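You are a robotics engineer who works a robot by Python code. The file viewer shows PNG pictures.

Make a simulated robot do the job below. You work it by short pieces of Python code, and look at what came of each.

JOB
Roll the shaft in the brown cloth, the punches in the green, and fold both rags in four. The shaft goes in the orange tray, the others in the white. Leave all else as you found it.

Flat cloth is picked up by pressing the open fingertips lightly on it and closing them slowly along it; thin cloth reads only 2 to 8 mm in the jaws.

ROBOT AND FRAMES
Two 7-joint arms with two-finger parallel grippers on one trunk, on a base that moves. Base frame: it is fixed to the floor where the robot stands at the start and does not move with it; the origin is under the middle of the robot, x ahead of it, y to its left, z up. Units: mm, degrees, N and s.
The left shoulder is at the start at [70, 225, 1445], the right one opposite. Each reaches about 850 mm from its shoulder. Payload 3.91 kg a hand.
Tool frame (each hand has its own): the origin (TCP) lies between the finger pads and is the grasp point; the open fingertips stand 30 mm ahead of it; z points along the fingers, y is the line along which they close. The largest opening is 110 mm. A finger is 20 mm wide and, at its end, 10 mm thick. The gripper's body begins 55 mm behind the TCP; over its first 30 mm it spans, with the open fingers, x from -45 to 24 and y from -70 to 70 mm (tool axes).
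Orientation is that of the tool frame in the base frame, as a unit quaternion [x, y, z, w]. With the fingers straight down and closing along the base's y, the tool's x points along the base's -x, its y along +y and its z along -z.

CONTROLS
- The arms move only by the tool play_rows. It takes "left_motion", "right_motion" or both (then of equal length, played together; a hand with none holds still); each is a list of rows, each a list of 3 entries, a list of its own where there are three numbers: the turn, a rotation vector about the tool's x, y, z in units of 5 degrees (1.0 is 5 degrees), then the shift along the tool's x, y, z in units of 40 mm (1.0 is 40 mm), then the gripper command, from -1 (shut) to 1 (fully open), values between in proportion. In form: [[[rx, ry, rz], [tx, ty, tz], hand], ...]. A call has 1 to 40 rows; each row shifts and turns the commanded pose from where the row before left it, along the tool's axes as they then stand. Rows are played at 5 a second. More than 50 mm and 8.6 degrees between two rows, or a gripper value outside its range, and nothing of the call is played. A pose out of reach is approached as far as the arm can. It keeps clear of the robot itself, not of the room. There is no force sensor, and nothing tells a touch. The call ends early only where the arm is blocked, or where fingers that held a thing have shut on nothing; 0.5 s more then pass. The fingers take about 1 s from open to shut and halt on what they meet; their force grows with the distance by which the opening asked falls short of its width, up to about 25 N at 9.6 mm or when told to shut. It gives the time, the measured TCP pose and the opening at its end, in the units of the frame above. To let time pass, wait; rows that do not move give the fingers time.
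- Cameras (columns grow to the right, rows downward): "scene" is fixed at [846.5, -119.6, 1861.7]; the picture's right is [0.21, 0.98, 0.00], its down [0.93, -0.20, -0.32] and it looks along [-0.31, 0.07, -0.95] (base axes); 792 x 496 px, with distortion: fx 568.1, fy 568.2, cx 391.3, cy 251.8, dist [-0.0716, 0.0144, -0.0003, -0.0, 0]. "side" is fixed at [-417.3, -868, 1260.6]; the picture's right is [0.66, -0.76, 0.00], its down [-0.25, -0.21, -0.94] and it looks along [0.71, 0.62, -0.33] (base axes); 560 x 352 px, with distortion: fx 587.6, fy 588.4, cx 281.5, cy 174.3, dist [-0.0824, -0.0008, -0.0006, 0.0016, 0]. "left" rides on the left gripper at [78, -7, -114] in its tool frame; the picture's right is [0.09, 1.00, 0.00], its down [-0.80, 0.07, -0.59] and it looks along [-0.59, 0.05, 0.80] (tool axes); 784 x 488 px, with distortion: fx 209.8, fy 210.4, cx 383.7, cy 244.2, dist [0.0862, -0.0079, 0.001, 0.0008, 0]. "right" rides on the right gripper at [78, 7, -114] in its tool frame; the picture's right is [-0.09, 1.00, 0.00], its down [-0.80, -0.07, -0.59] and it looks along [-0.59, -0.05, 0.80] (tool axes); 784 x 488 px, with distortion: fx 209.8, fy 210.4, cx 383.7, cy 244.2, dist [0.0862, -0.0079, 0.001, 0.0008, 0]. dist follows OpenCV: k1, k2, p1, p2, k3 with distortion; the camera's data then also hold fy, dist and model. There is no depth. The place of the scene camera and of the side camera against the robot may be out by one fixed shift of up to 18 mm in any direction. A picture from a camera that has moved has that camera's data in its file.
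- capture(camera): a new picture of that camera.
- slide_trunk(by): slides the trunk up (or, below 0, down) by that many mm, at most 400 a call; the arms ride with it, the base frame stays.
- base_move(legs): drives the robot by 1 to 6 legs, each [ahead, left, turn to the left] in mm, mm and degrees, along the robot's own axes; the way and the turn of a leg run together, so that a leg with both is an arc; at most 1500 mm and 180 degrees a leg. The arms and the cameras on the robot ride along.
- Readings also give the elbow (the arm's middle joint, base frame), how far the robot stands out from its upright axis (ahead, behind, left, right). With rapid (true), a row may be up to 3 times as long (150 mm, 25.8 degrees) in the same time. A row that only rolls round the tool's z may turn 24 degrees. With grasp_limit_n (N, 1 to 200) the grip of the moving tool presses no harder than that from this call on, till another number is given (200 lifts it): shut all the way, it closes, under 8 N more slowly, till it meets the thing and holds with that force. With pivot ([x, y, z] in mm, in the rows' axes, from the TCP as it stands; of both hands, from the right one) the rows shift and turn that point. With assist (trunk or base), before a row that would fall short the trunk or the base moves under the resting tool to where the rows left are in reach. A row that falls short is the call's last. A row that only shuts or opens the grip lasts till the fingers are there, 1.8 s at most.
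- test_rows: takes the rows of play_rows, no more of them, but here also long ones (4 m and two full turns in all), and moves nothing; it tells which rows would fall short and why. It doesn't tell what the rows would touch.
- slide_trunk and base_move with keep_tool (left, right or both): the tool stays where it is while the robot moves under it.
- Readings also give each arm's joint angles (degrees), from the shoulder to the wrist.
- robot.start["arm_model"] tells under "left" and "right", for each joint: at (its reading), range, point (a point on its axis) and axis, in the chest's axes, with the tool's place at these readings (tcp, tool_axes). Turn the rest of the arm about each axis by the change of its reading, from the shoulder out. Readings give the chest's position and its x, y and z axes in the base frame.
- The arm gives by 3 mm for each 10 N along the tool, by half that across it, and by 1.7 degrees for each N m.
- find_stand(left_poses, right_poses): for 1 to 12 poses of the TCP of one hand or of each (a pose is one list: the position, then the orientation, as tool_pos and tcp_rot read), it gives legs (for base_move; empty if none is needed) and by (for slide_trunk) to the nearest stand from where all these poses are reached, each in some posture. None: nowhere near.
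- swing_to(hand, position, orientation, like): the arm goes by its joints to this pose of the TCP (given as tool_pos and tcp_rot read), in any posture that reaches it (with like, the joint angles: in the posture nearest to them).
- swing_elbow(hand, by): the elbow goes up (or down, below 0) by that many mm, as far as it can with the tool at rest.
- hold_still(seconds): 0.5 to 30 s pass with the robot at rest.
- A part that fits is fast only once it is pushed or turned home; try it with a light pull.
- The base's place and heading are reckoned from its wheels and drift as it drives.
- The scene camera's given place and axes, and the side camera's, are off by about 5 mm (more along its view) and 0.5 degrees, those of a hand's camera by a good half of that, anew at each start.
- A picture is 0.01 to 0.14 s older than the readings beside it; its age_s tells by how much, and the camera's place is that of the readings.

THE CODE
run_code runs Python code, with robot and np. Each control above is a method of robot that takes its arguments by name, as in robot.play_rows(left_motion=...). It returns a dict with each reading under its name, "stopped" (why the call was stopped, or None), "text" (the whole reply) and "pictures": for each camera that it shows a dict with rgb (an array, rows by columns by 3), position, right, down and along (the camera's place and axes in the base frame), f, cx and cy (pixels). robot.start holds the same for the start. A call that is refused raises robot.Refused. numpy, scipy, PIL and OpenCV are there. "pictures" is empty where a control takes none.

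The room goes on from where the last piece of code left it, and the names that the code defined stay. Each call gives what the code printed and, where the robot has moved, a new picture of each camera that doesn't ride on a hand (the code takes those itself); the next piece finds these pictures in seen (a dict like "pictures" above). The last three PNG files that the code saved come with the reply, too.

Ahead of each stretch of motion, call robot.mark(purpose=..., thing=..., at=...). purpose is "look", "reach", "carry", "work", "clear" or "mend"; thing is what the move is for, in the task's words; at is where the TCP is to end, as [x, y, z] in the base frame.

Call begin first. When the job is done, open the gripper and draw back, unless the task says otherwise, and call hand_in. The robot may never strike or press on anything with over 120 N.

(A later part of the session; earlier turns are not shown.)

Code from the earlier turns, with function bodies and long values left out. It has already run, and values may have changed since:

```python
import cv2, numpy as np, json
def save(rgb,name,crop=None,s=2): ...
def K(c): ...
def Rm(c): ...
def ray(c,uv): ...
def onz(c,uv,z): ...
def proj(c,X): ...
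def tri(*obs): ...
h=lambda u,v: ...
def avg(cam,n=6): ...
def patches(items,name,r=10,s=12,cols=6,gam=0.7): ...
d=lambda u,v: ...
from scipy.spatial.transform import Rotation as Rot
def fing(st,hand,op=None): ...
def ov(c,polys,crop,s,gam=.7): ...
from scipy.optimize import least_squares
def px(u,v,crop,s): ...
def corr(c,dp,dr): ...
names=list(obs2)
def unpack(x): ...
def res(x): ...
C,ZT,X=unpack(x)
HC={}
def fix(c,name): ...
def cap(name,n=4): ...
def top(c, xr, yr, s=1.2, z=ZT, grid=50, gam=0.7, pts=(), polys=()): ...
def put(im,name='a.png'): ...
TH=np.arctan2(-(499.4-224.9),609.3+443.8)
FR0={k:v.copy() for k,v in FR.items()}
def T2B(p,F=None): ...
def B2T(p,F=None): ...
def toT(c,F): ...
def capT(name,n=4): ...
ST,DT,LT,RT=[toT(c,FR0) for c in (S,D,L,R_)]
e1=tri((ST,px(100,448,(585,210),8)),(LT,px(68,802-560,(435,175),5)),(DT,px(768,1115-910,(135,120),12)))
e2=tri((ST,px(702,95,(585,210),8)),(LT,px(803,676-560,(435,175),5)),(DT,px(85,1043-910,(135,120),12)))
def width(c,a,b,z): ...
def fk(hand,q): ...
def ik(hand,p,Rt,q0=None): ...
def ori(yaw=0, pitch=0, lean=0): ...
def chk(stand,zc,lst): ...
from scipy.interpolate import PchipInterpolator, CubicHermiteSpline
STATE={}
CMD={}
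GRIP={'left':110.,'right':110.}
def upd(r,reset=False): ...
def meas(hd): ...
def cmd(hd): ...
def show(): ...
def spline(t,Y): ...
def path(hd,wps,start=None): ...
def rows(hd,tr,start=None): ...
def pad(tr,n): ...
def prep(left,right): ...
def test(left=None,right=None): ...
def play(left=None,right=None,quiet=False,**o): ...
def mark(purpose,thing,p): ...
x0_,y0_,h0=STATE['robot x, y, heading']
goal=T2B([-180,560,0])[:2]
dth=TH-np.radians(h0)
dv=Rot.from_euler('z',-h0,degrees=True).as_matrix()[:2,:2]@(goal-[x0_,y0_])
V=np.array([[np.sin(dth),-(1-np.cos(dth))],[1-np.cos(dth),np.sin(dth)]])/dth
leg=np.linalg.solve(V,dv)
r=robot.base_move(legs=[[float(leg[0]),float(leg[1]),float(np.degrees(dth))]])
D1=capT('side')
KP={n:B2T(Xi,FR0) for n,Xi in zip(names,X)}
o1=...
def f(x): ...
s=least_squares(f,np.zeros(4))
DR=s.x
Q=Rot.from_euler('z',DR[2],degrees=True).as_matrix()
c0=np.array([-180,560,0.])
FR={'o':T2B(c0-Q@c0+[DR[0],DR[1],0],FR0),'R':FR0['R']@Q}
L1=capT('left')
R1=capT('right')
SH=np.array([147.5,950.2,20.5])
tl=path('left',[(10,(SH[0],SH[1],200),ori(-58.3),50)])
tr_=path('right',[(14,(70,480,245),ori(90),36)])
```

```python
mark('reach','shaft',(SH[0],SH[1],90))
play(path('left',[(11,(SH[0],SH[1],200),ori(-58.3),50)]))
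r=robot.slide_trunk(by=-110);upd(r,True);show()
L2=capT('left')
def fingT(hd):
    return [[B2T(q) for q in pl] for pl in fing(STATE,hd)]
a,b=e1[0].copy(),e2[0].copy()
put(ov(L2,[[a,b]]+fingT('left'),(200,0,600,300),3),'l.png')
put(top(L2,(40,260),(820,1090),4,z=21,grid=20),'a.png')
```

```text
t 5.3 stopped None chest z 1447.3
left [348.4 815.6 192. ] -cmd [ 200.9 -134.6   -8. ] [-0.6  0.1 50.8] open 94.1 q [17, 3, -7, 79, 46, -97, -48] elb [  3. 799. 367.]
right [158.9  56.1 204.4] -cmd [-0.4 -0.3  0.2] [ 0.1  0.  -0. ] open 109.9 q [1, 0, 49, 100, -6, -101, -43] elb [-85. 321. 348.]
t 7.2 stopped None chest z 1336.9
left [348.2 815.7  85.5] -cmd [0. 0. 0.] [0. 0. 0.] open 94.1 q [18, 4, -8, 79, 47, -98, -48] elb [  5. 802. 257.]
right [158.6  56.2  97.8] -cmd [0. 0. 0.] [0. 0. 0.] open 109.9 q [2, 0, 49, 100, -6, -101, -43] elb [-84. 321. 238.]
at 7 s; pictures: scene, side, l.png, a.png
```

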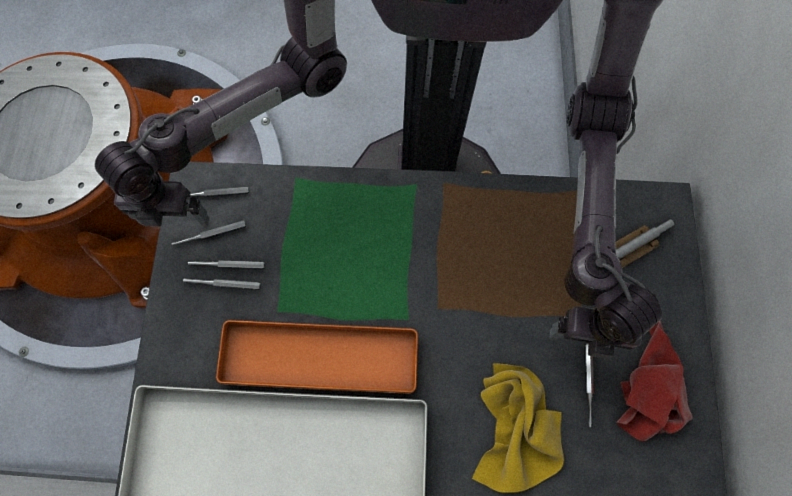

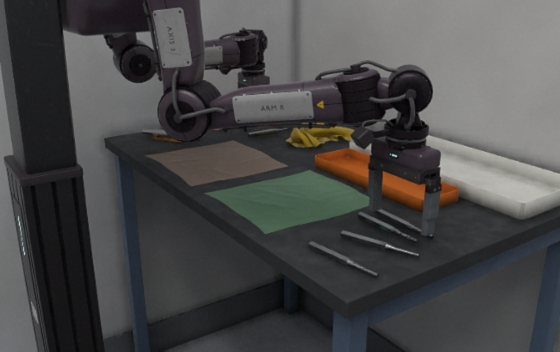

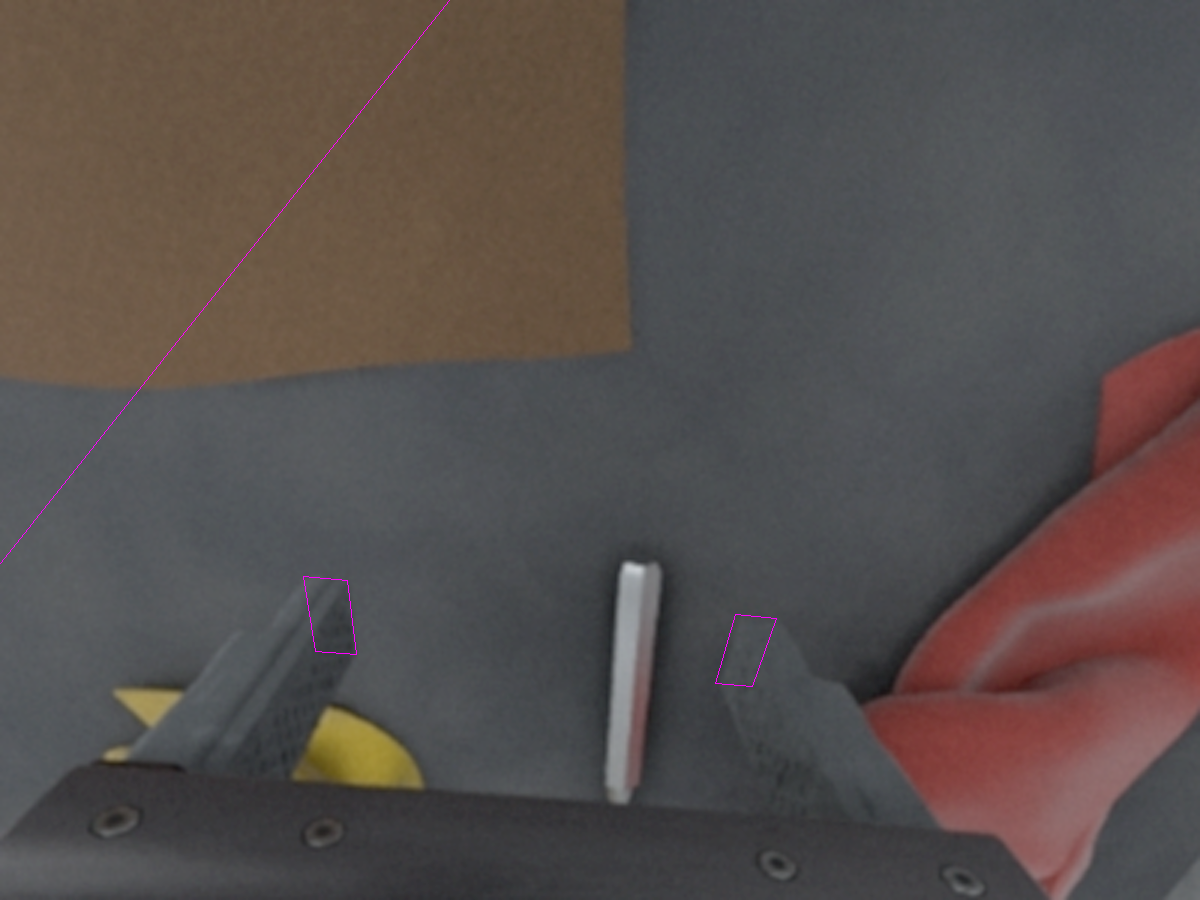

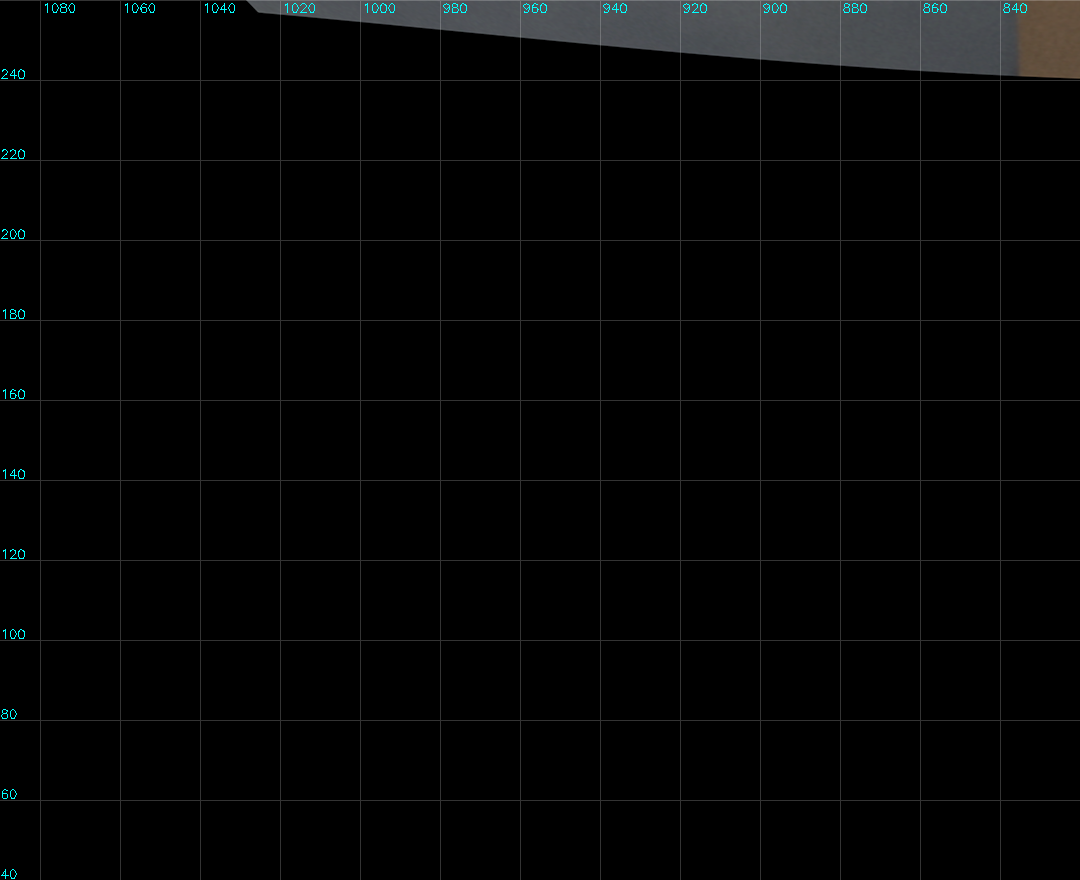

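```python
class Short(Exception): pass
LAST={}
def play(left=None,right=None,quiet=False,tol=(8,4),**o):
    n,kw,tr=prep(left,right)
    r=robot.play_rows(**kw,**o);t0=STATE['t'];upd(r);LAST['r']=r
    for hd in tr:
        p,R,g=tr[hd][-1];CMD[hd]=(T2B(p),FR['R']@R);GRIP[hd]=g
    extra=[l for l in r['text'].split('\n') if l.split(':')[0] not in STATE]
    if extra: print('NOTE',extra)
    bad=bool(r['stopped'])
    for hd in tr:
        p,R=meas(hd);pc,Rc=cmd(hd)
        if np.linalg.norm(p-pc)>tol[0] or np.degrees(Rot.from_matrix(R@Rc.T).magnitude())>tol[1]: bad=True
    if not quiet or bad: print('rows',n,'took %.1f'%(STATE['t']-t0));show()
    if bad:
        print(r['text']);upd(r,True);raise Short()
    return r
GRIP['left']=94.
tl=path('left',[(12,(SH[0],SH[1],95),ori(-58.3),50)])
test(tl)
import inspect
try: print(inspect.signature(robot.play_rows),robot.play_rows.__doc__)
except Exception as e: print(e)
```

```text
left_motion 12 max step 28.7 mm 6.0 deg
every row is in reach
(**given) None
at 7 s; pictures: scene, side
```

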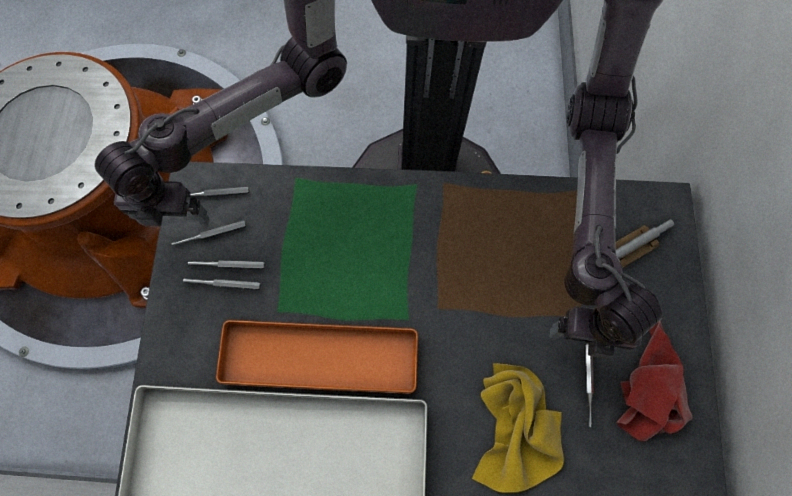

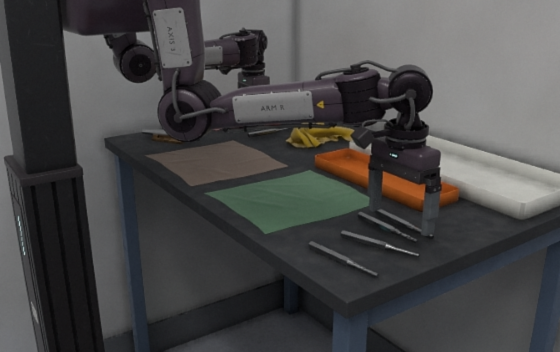

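```python
mark('reach','shaft',(SH[0],SH[1],95))
play(tl)
L2=capT('left')
put(top(L2,(40,260),(820,1090),4,z=21,grid=20,polys=[[a,b]]),'a.png')
```

```text
rows 12 took 3.4
t 10.6 stopped None chest z 1336.9
left [146.2 951.   95.3] -cmd [-1.3  0.8  0.3] [ 0.3  0.  -0. ] open 50.1 q [-15, -2, 24, 115, 24, -100, -106] elb [-166.  782.  243.]
right [158.6  56.3  97.2] -cmd [-0.   0.1 -0.6] [0. 0. 0.] open 109.9 q [2, 0, 49, 100, -6, -101, -43] elb [-83. 320. 238.]
at 11 s; pictures: scene, side, a.png
```

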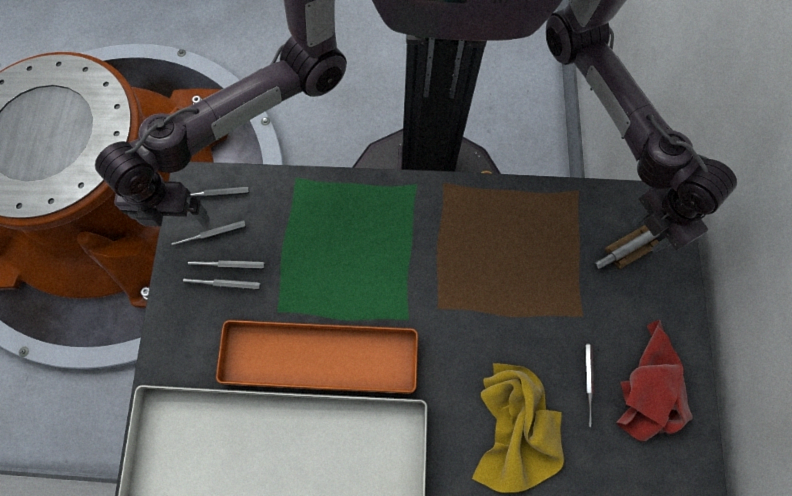

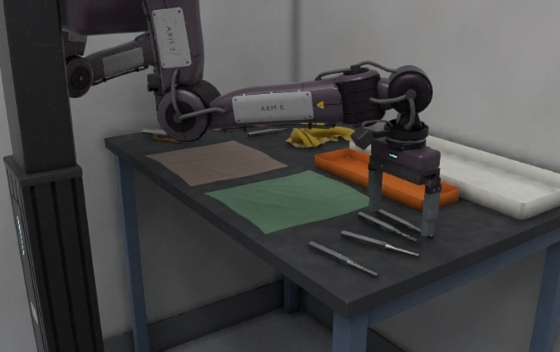

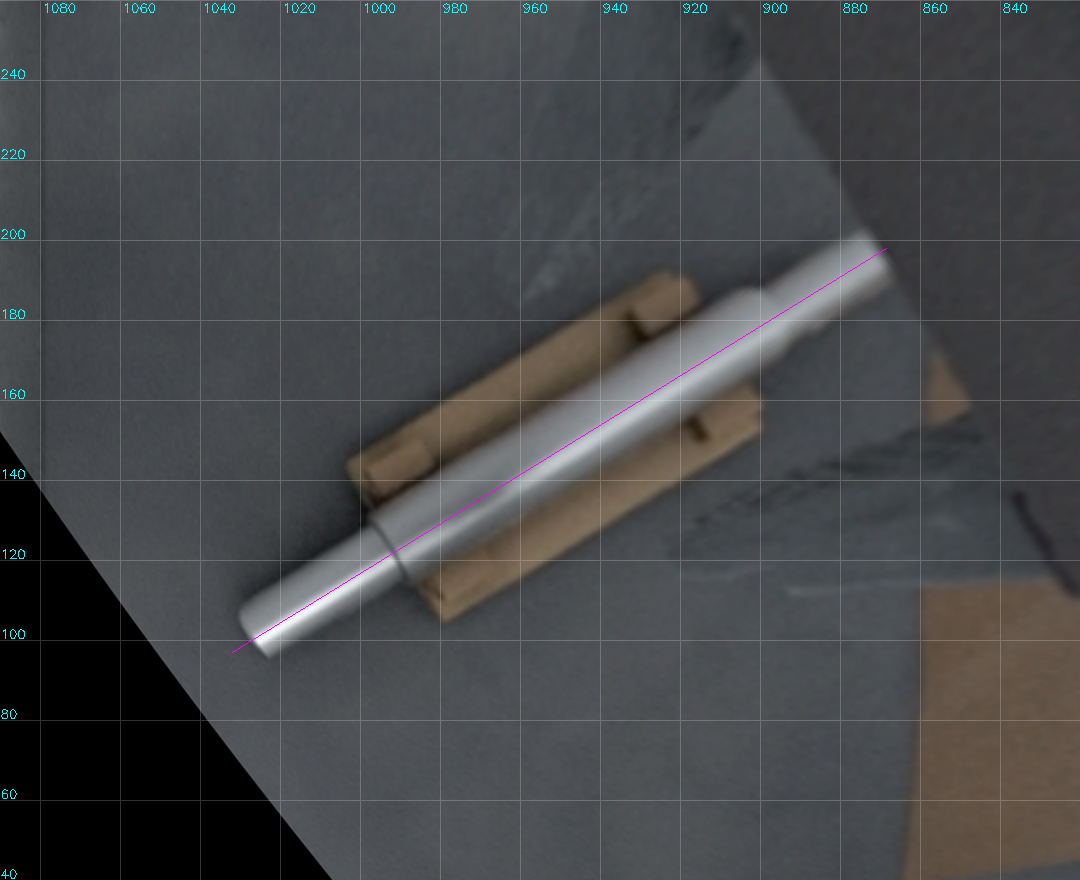

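```python
SH=np.array([149.3,948.3,21])
mark('reach','shaft',(SH[0],SH[1],44))
t1=path('left',[(5,(SH[0],SH[1],44),ori(-58.3),36)])
t1+= [(t1[-1][0],t1[-1][1],0.)]
play(t1)
L3=capT('left');save(L3['rgb'],'l.png',(200,0,600,300),2)
```

```text
rows 6 took 1.8
t 12.4 stopped None chest z 1336.9
left [148.2 948.8  43.9] -cmd [-1.1  0.5 -0.1] [-0.   0.3 -0. ] open 20.5 q [-14, -6, 26, 107, 22, -92, -108] elb [-157.  764.  242.]
right [158.6  56.2  97. ] -cmd [ 0.   0.  -0.8] [ 0.1  0.  -0. ] open 109.9 q [2, 0, 49, 100, -6, -101, -43] elb [-83. 320. 238.]
at 12 s; pictures: scene, side, l.png
```

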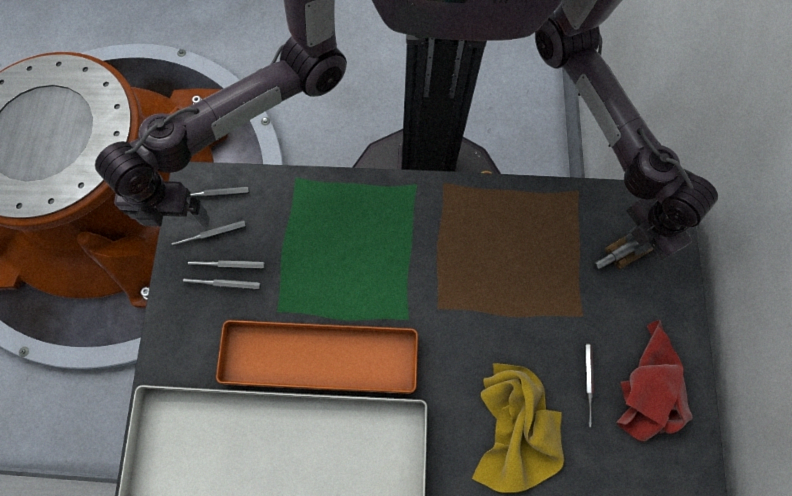

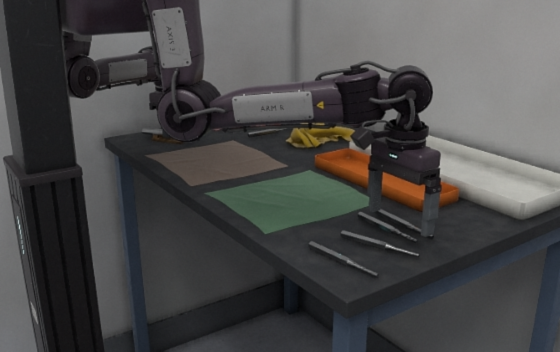

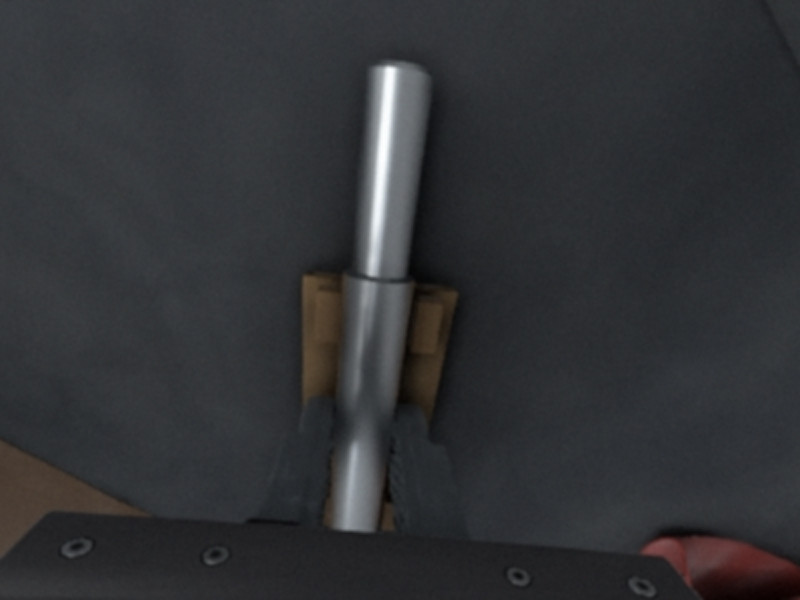

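```python
def ok(left=None,right=None):
    n,kw,tr=prep(left,right)
    t=robot.test_rows(**kw)['text']
    if 'every row is in reach' not in t: print(t);raise Short()
def go(left=None,right=None,**o):
    ok(left,right);return play(left,right,**o)
mark('carry','shaft',(111,705,35))
tl=path('left',[(4,(148,946,80),ori(-59),0),(10,(113,712,72),ori(-89),0),(4,(112,705,38),ori(-90),0)])
tr_=path('right',[(18,(62,500,95),ori(90),36)])
go(tl,tr_)
L3=capT('left');R3=capT('right')
put(top(L3,(0,200),(540,880),3.5,z=1.5,grid=20),'a.png');put(top(R3,(0,200),(540,880),3.5,z=1.5,grid=20),'b.png')
save(R3['rgb'],'r.png',(200,0,600,300),2)
```

```text
rows 18 took 5.0
t 17.4 stopped None chest z 1337.3
left [110.8 705.8  38.2] -cmd [-1.2  0.8  0.2] [ 0.1  0.2 -0.1] open 20.5 q [-26, 12, -23, 116, 20, -87, -84] elb [-220.  838.  265.]
right [ 61.5 500.4  94.7] -cmd [-0.5  0.4 -0.3] [-0.1 -0.2 -0.3] open 36.3 q [-24, 17, -36, 125, -14, -96, -37] elb [-206.  261.  265.]
at 17 s; pictures: scene, side, a.png, b.png, r.png
```

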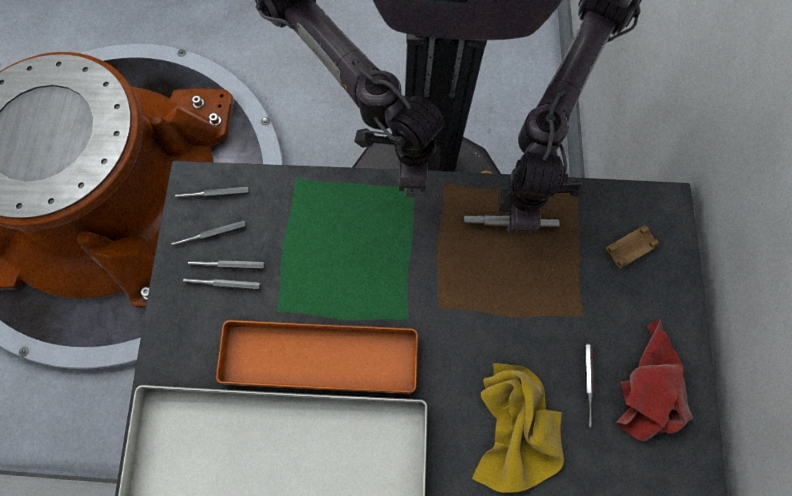

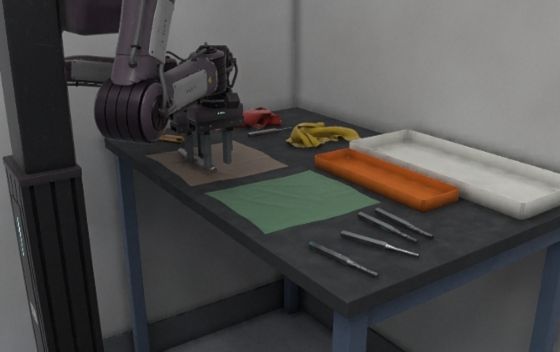

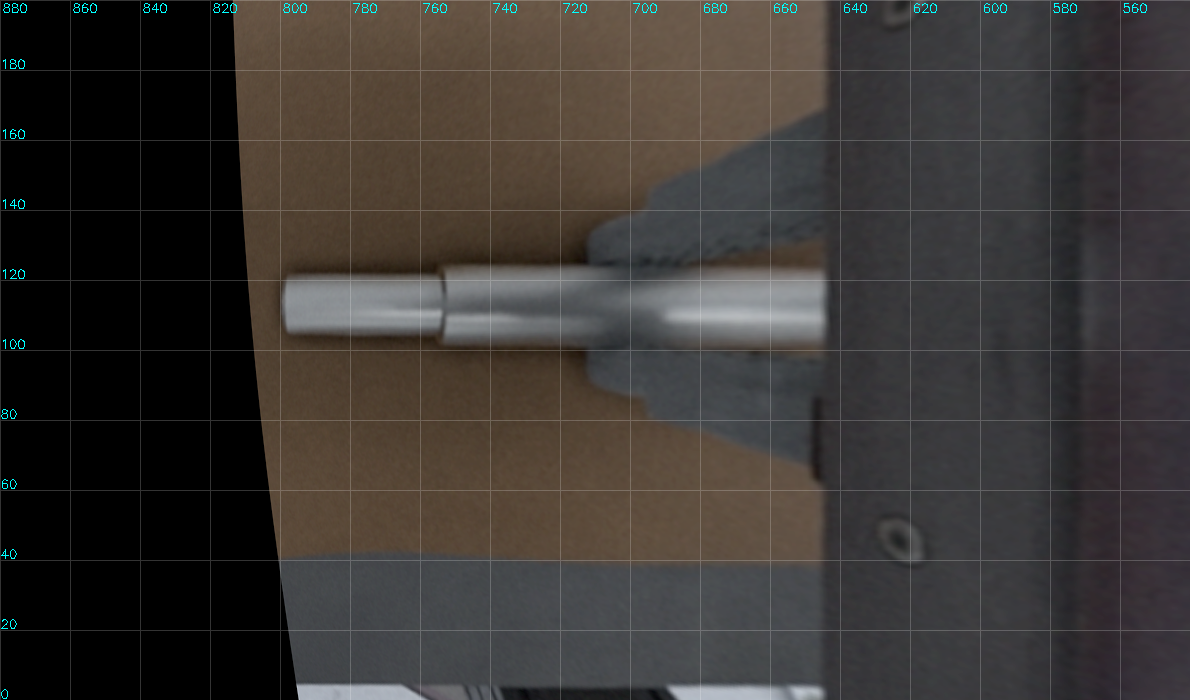

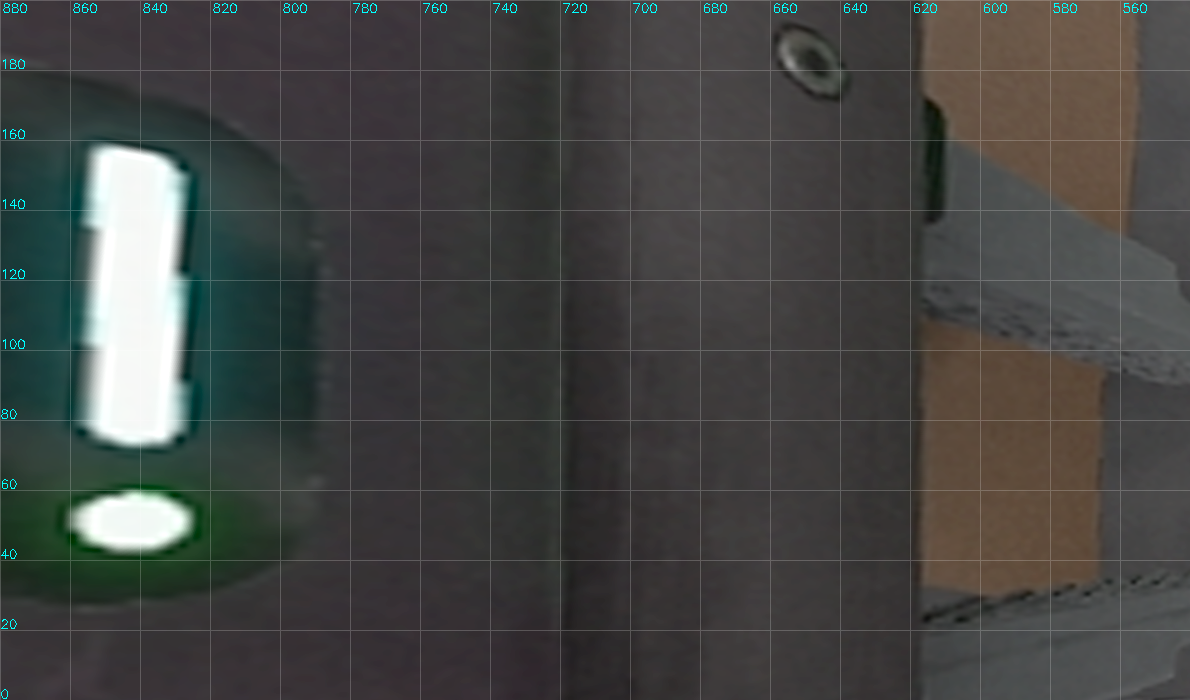

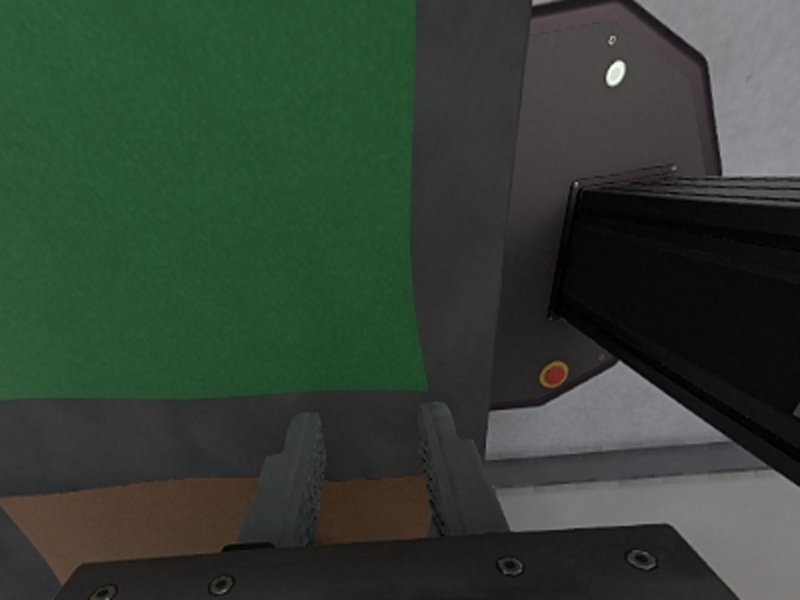

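```python
put(np.vstack([ov(L3,fingT('left')+[[np.array([0,v,0.]) for v in range(660,800,10)]],(170,130,520,250),4.4),ov(R3,fingT('right')+[[np.array([0,v,0.]) for v in range(380,600,10)],[KP['gNL'],KP['gNL']+[3,0,0]],[KP['bNR'],KP['bNR']+[3,0,0]]],(170,130,520,250),4.4)]),'a.png')
put(np.hstack([top(R3,(-20,320),(380,620),3,z=1,grid=20),top(ST,(-20,320),(380,620),3,z=1,grid=20)]),'b.png')
put(np.hstack([top(L3,(-20,320),(620,860),3,z=1,grid=20),top(capT('scene'),(-20,320),(620,860),3,z=1,grid=20)]),'c.png')
```

```text
at 17 s; pictures: a.png, b.png, c.png
```

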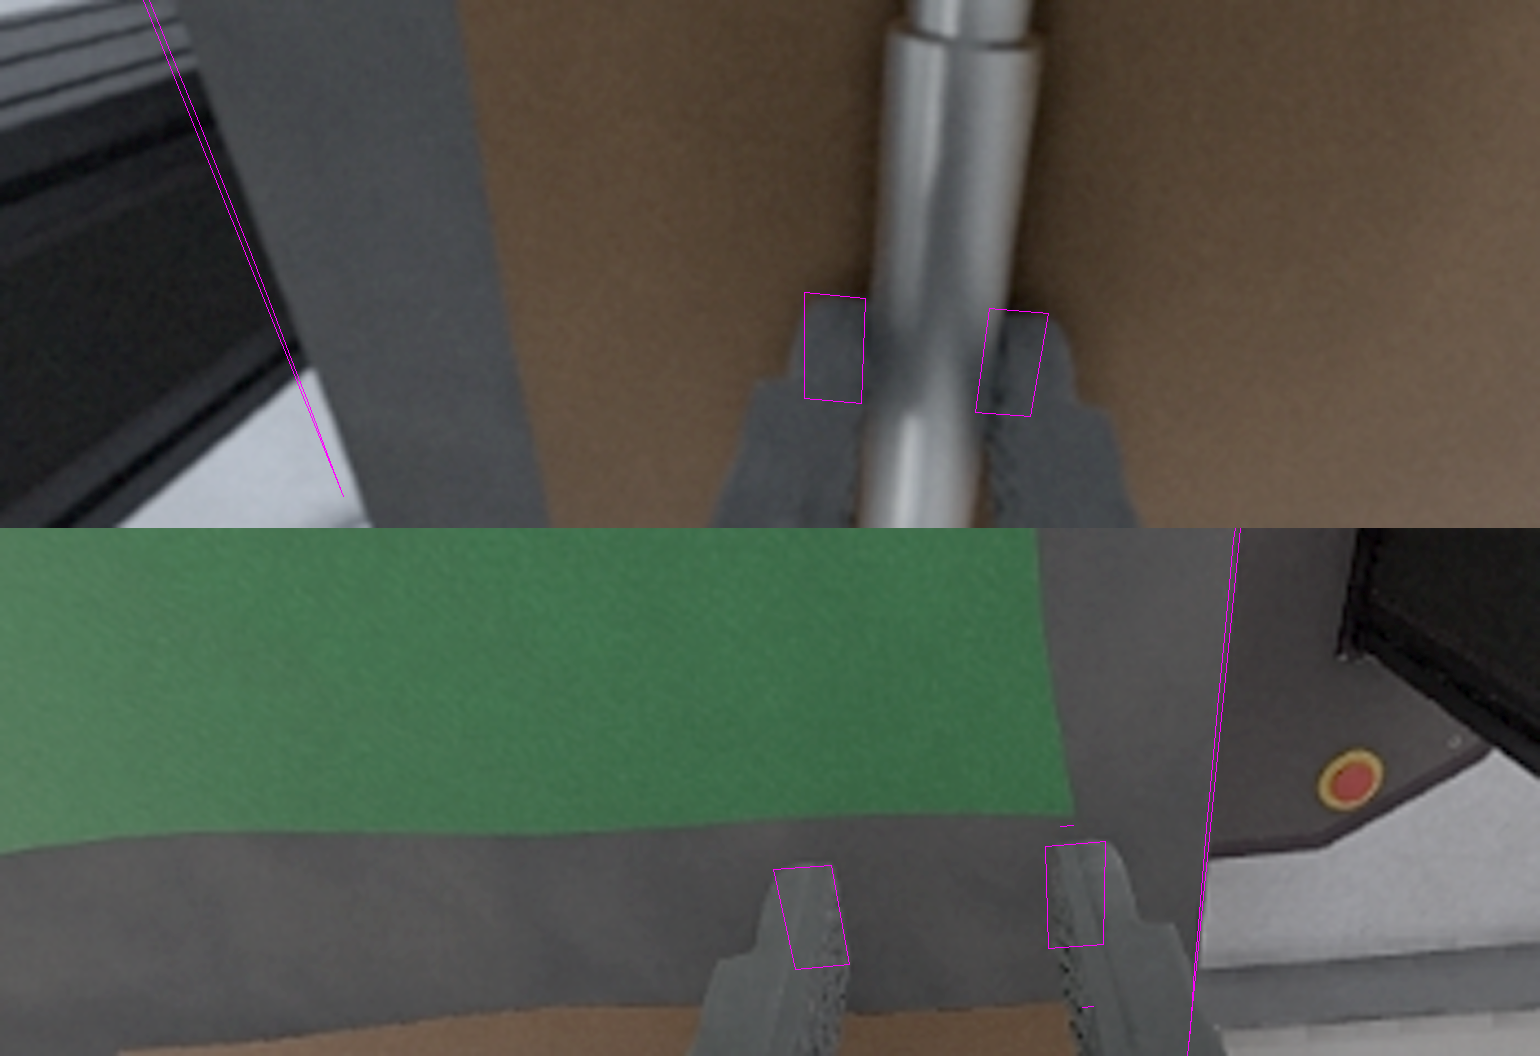

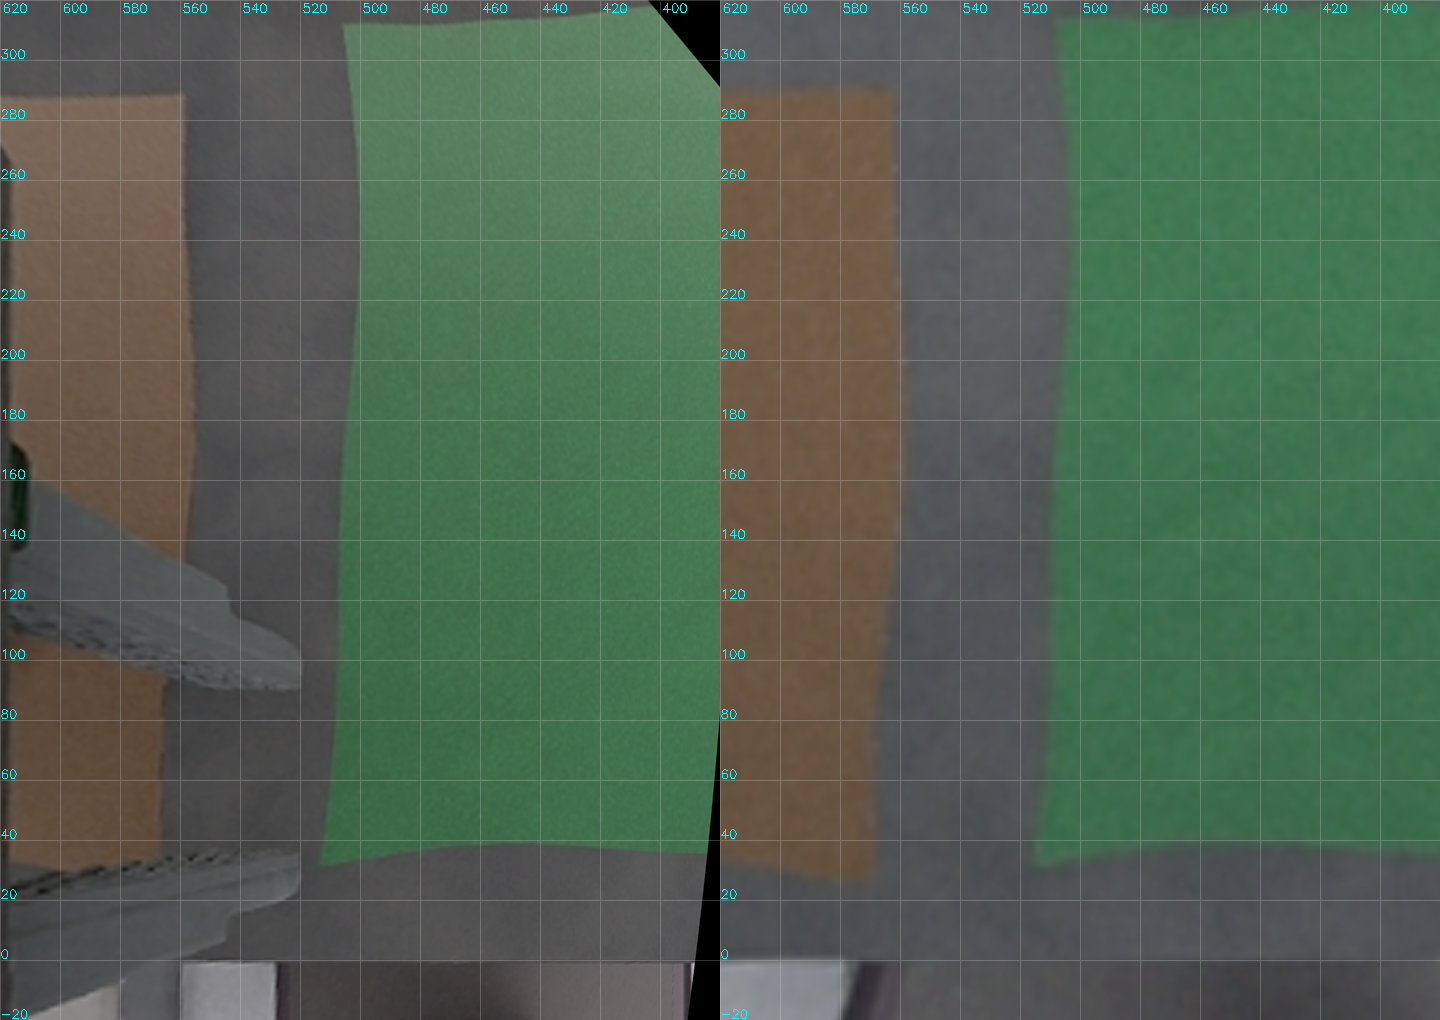

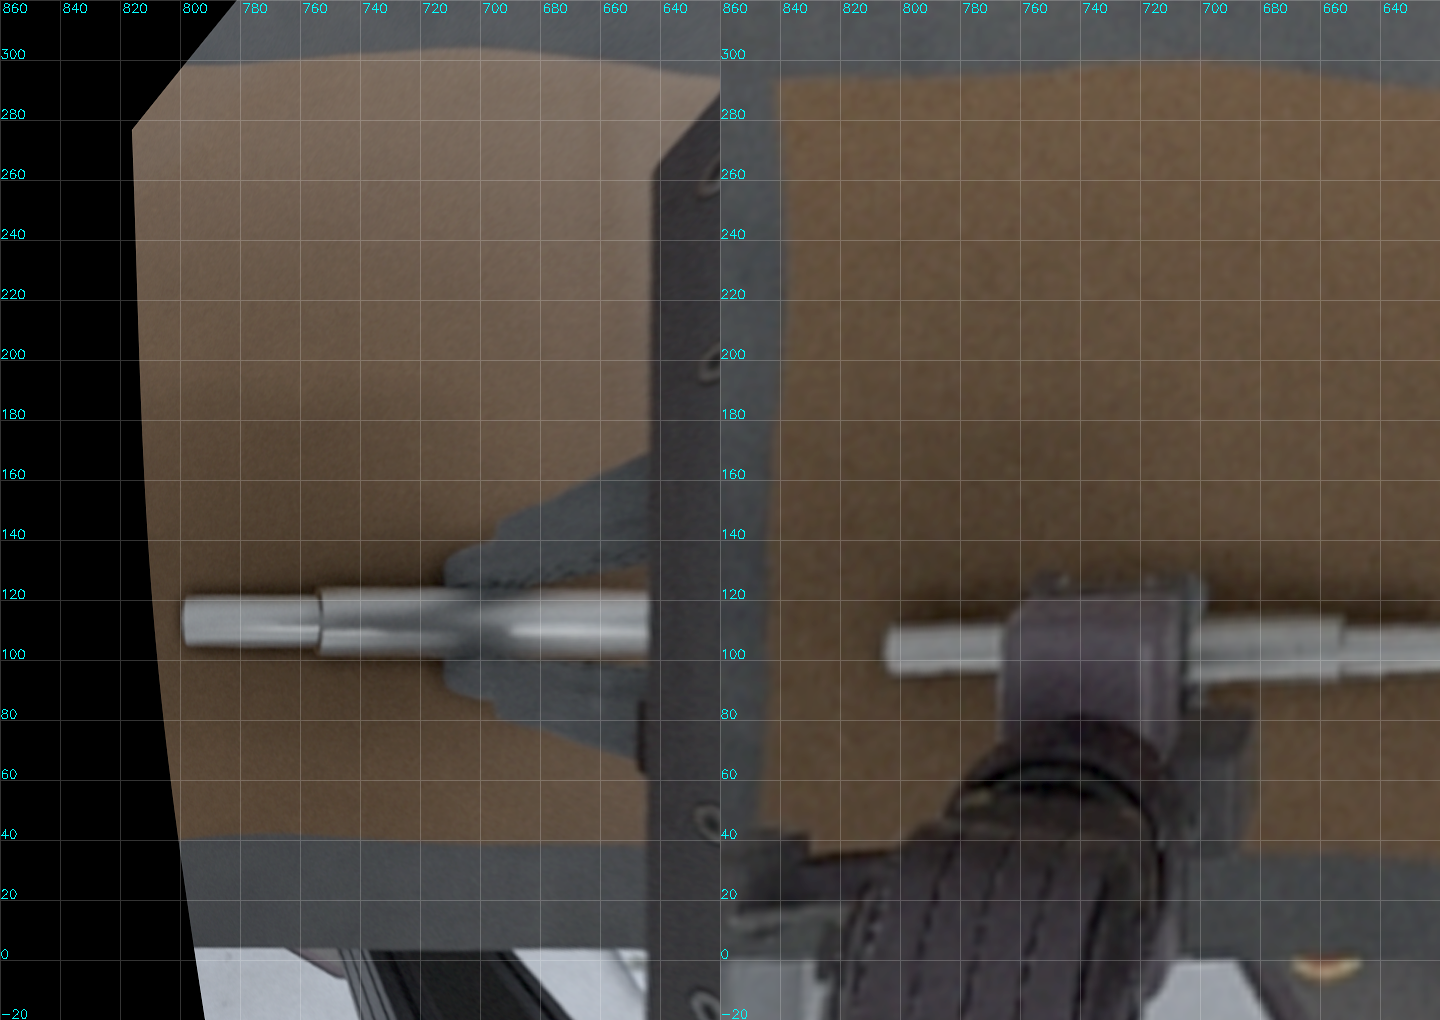

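```python
HC['left']=(HC['left'][0]-np.array([1.6,0,0]),HC['left'][1])
mark('carry','shaft',(112,703,33.5))
t1=path('left',[(2,(112,703,33.5),None,0)])
t1+=[(t1[-1][0],t1[-1][1],24.),(t1[-1][0],t1[-1][1],36.)]
play(t1)
L4=capT('left');S4=capT('scene')
put(np.hstack([top(L4,(-20,200),(620,860),3,z=11,grid=20),top(S4,(-20,200),(600,840),3,z=11,grid=20)]),'c.png')
```

```text
rows 4 took 1.2
t 18.6 stopped None chest z 1337.3
left [110.9 704.   33.6] -cmd [-1.1  1.   0.1] [ 0.1  0.1 -0.1] open 36.6 q [-26, 11, -23, 115, 20, -87, -84] elb [-219.  836.  264.]
right [ 61.1 500.5  95.1] -cmd [-0.9  0.5  0.1] [-0.1 -0.2 -0.3] open 36.3 q [-24, 17, -36, 125, -14, -96, -37] elb [-206.  261.  265.]
at 19 s; pictures: scene, side, c.png
```

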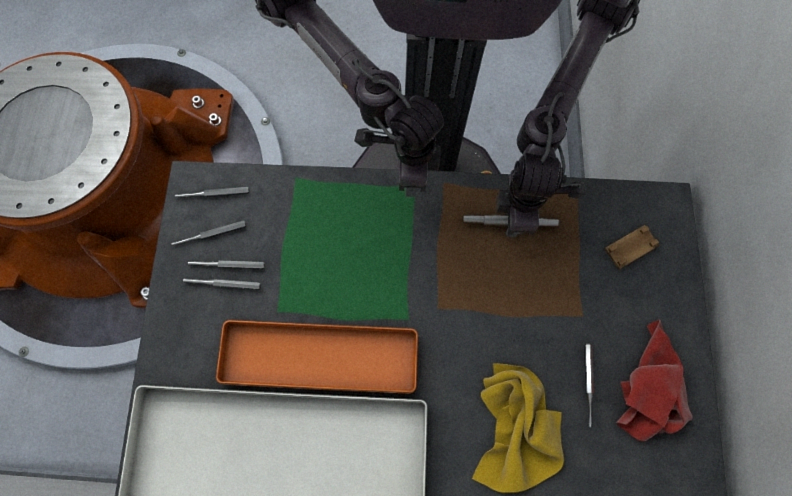

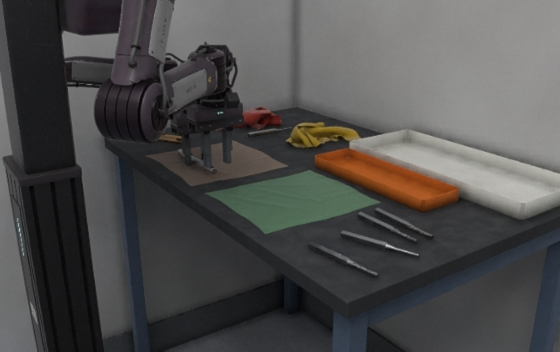

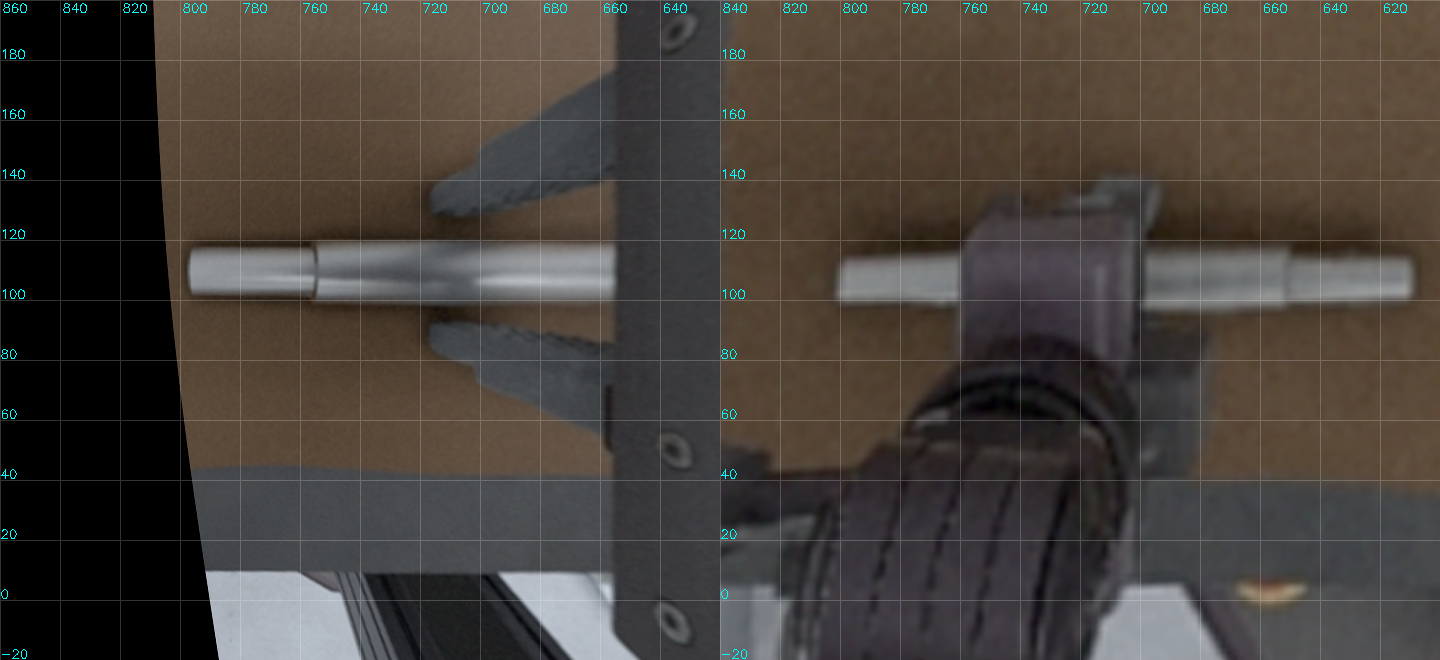

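```python
def sync(*hds):
    for hd in hds or('left','right'): CMD[hd]=(np.array(STATE[hd+'_tool_pos'],float),Rot.from_quat(STATE[hd+'_tcp_rot']).as_matrix())
sync()
mark('reach','brown cloth',(61.5,810,29.5))
tl=path('left',[(3,(110,707,64),ori(-90),36),(6,(62,806,58),None,36),(3,(61.5,810,35),None,36),(2,(61.5,810,29.5),None,36)])
tr_=path('right',[(9,(58,597,58),ori(90),36),(3,(58,600,35),None,36),(2,(58,600,29.5),None,36)])
go(tl,tr_)
L5=capT('left');R5=capT('right')
def hands(cl,cr,name='a.png',crop=(200,40,570,275),s=2.1,gam=.7):
    put(np.hstack([ov(c,[],crop,s,gam) for c in(cl,cr)]),name)
hands(L5,R5)
```

```text
rows 14 took 3.8
t 22.4 stopped None chest z 1337.3
left [ 62.3 810.3  31.8] -cmd [0.8 0.3 2.3] [ 0.2  0.  -0.1] open 35.4 q [-41, -5, 4, 122, 12, -80, -108] elb [-285.  760.  299.]
right [ 56.9 600.4  31.7] -cmd [-1.1  0.4  2.2] [0.2 0.  0.2] open 36.1 q [-8, 11, -55, 103, -12, -90, -22] elb [-133.  295.  241.]
at 22 s; pictures: scene, side, a.png
```

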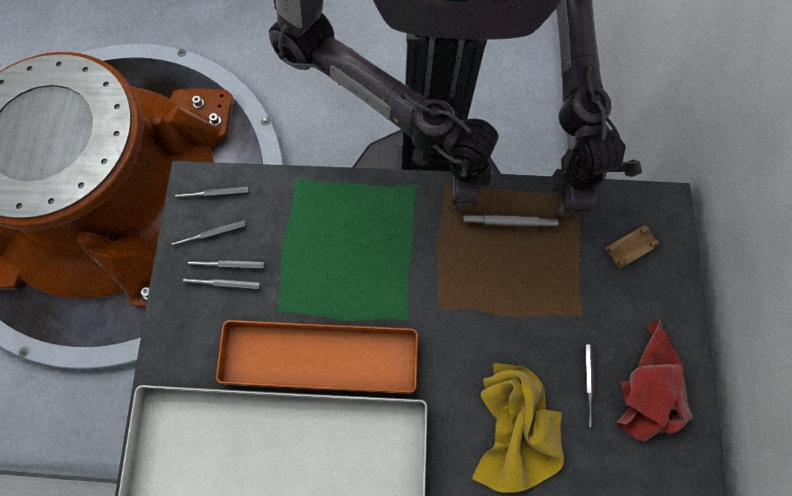

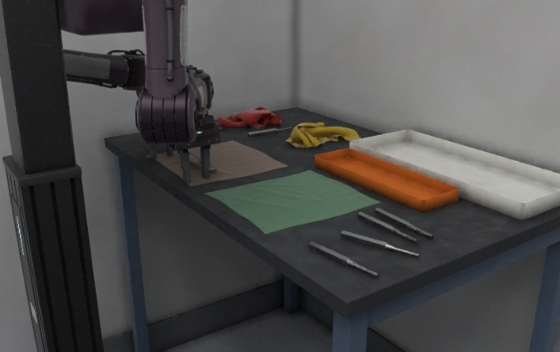

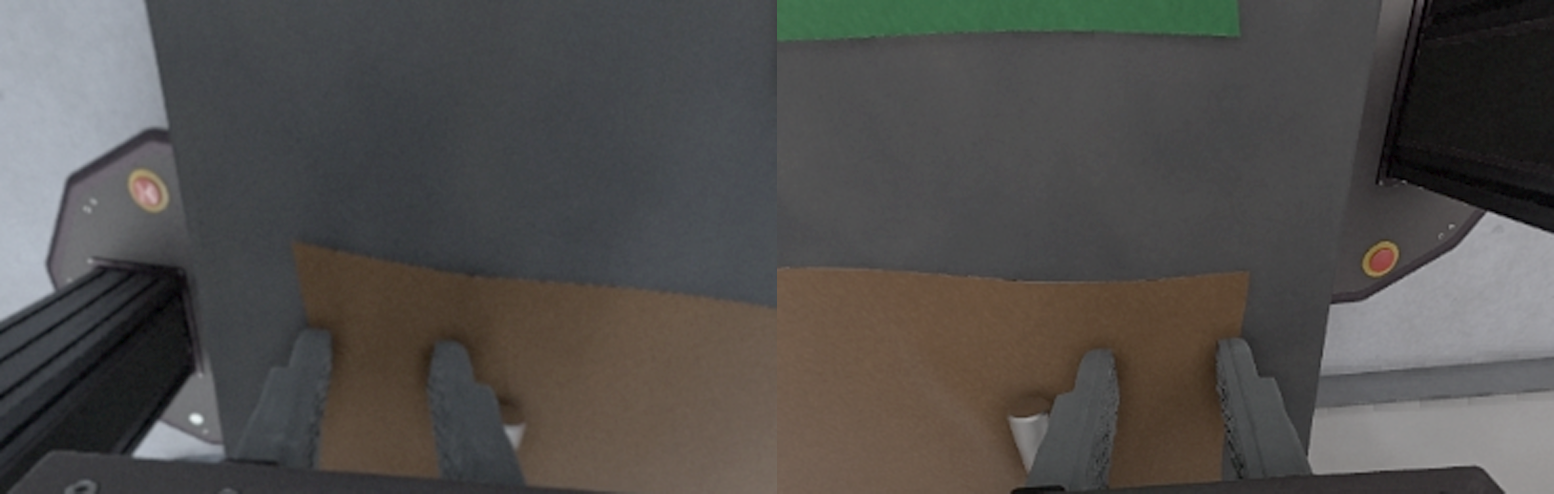

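```python
def pinch(hd,shift=(0,0,0),n=6):
    p,R=cmd(hd);g0=GRIP[hd];out=[]
    for i in range(1,n+4):
        out.append((p+np.array(shift,float)*np.clip((i-1)/n,0,1),R,g0*max(0,1-i/n)))
    return out
mark('work','brown cloth',(77,810,29.5))
play(pinch('left',(15,0,0)),pinch('right',(17,0,0)))
L5=capT('left');R5=capT('right');hands(L5,R5)
```

```text
rows 9 took 6.8
t 29.2 stopped None chest z 1337.3
left [ 76.5 810.1  31.9] -cmd [-0.   0.1  2.4] [0.1 0.2 0.1] open 3.5 q [-38, -4, 3, 121, 12, -82, -107] elb [-274.  766.  290.]
right [ 73.3 600.9  31.7] -cmd [-1.7  0.9  2.2] [-0.   0.3  0.2] open 5.3 q [-7, 9, -52, 102, -13, -90, -24] elb [-130.  306.  239.]
at 29 s; pictures: scene, side, a.png
```

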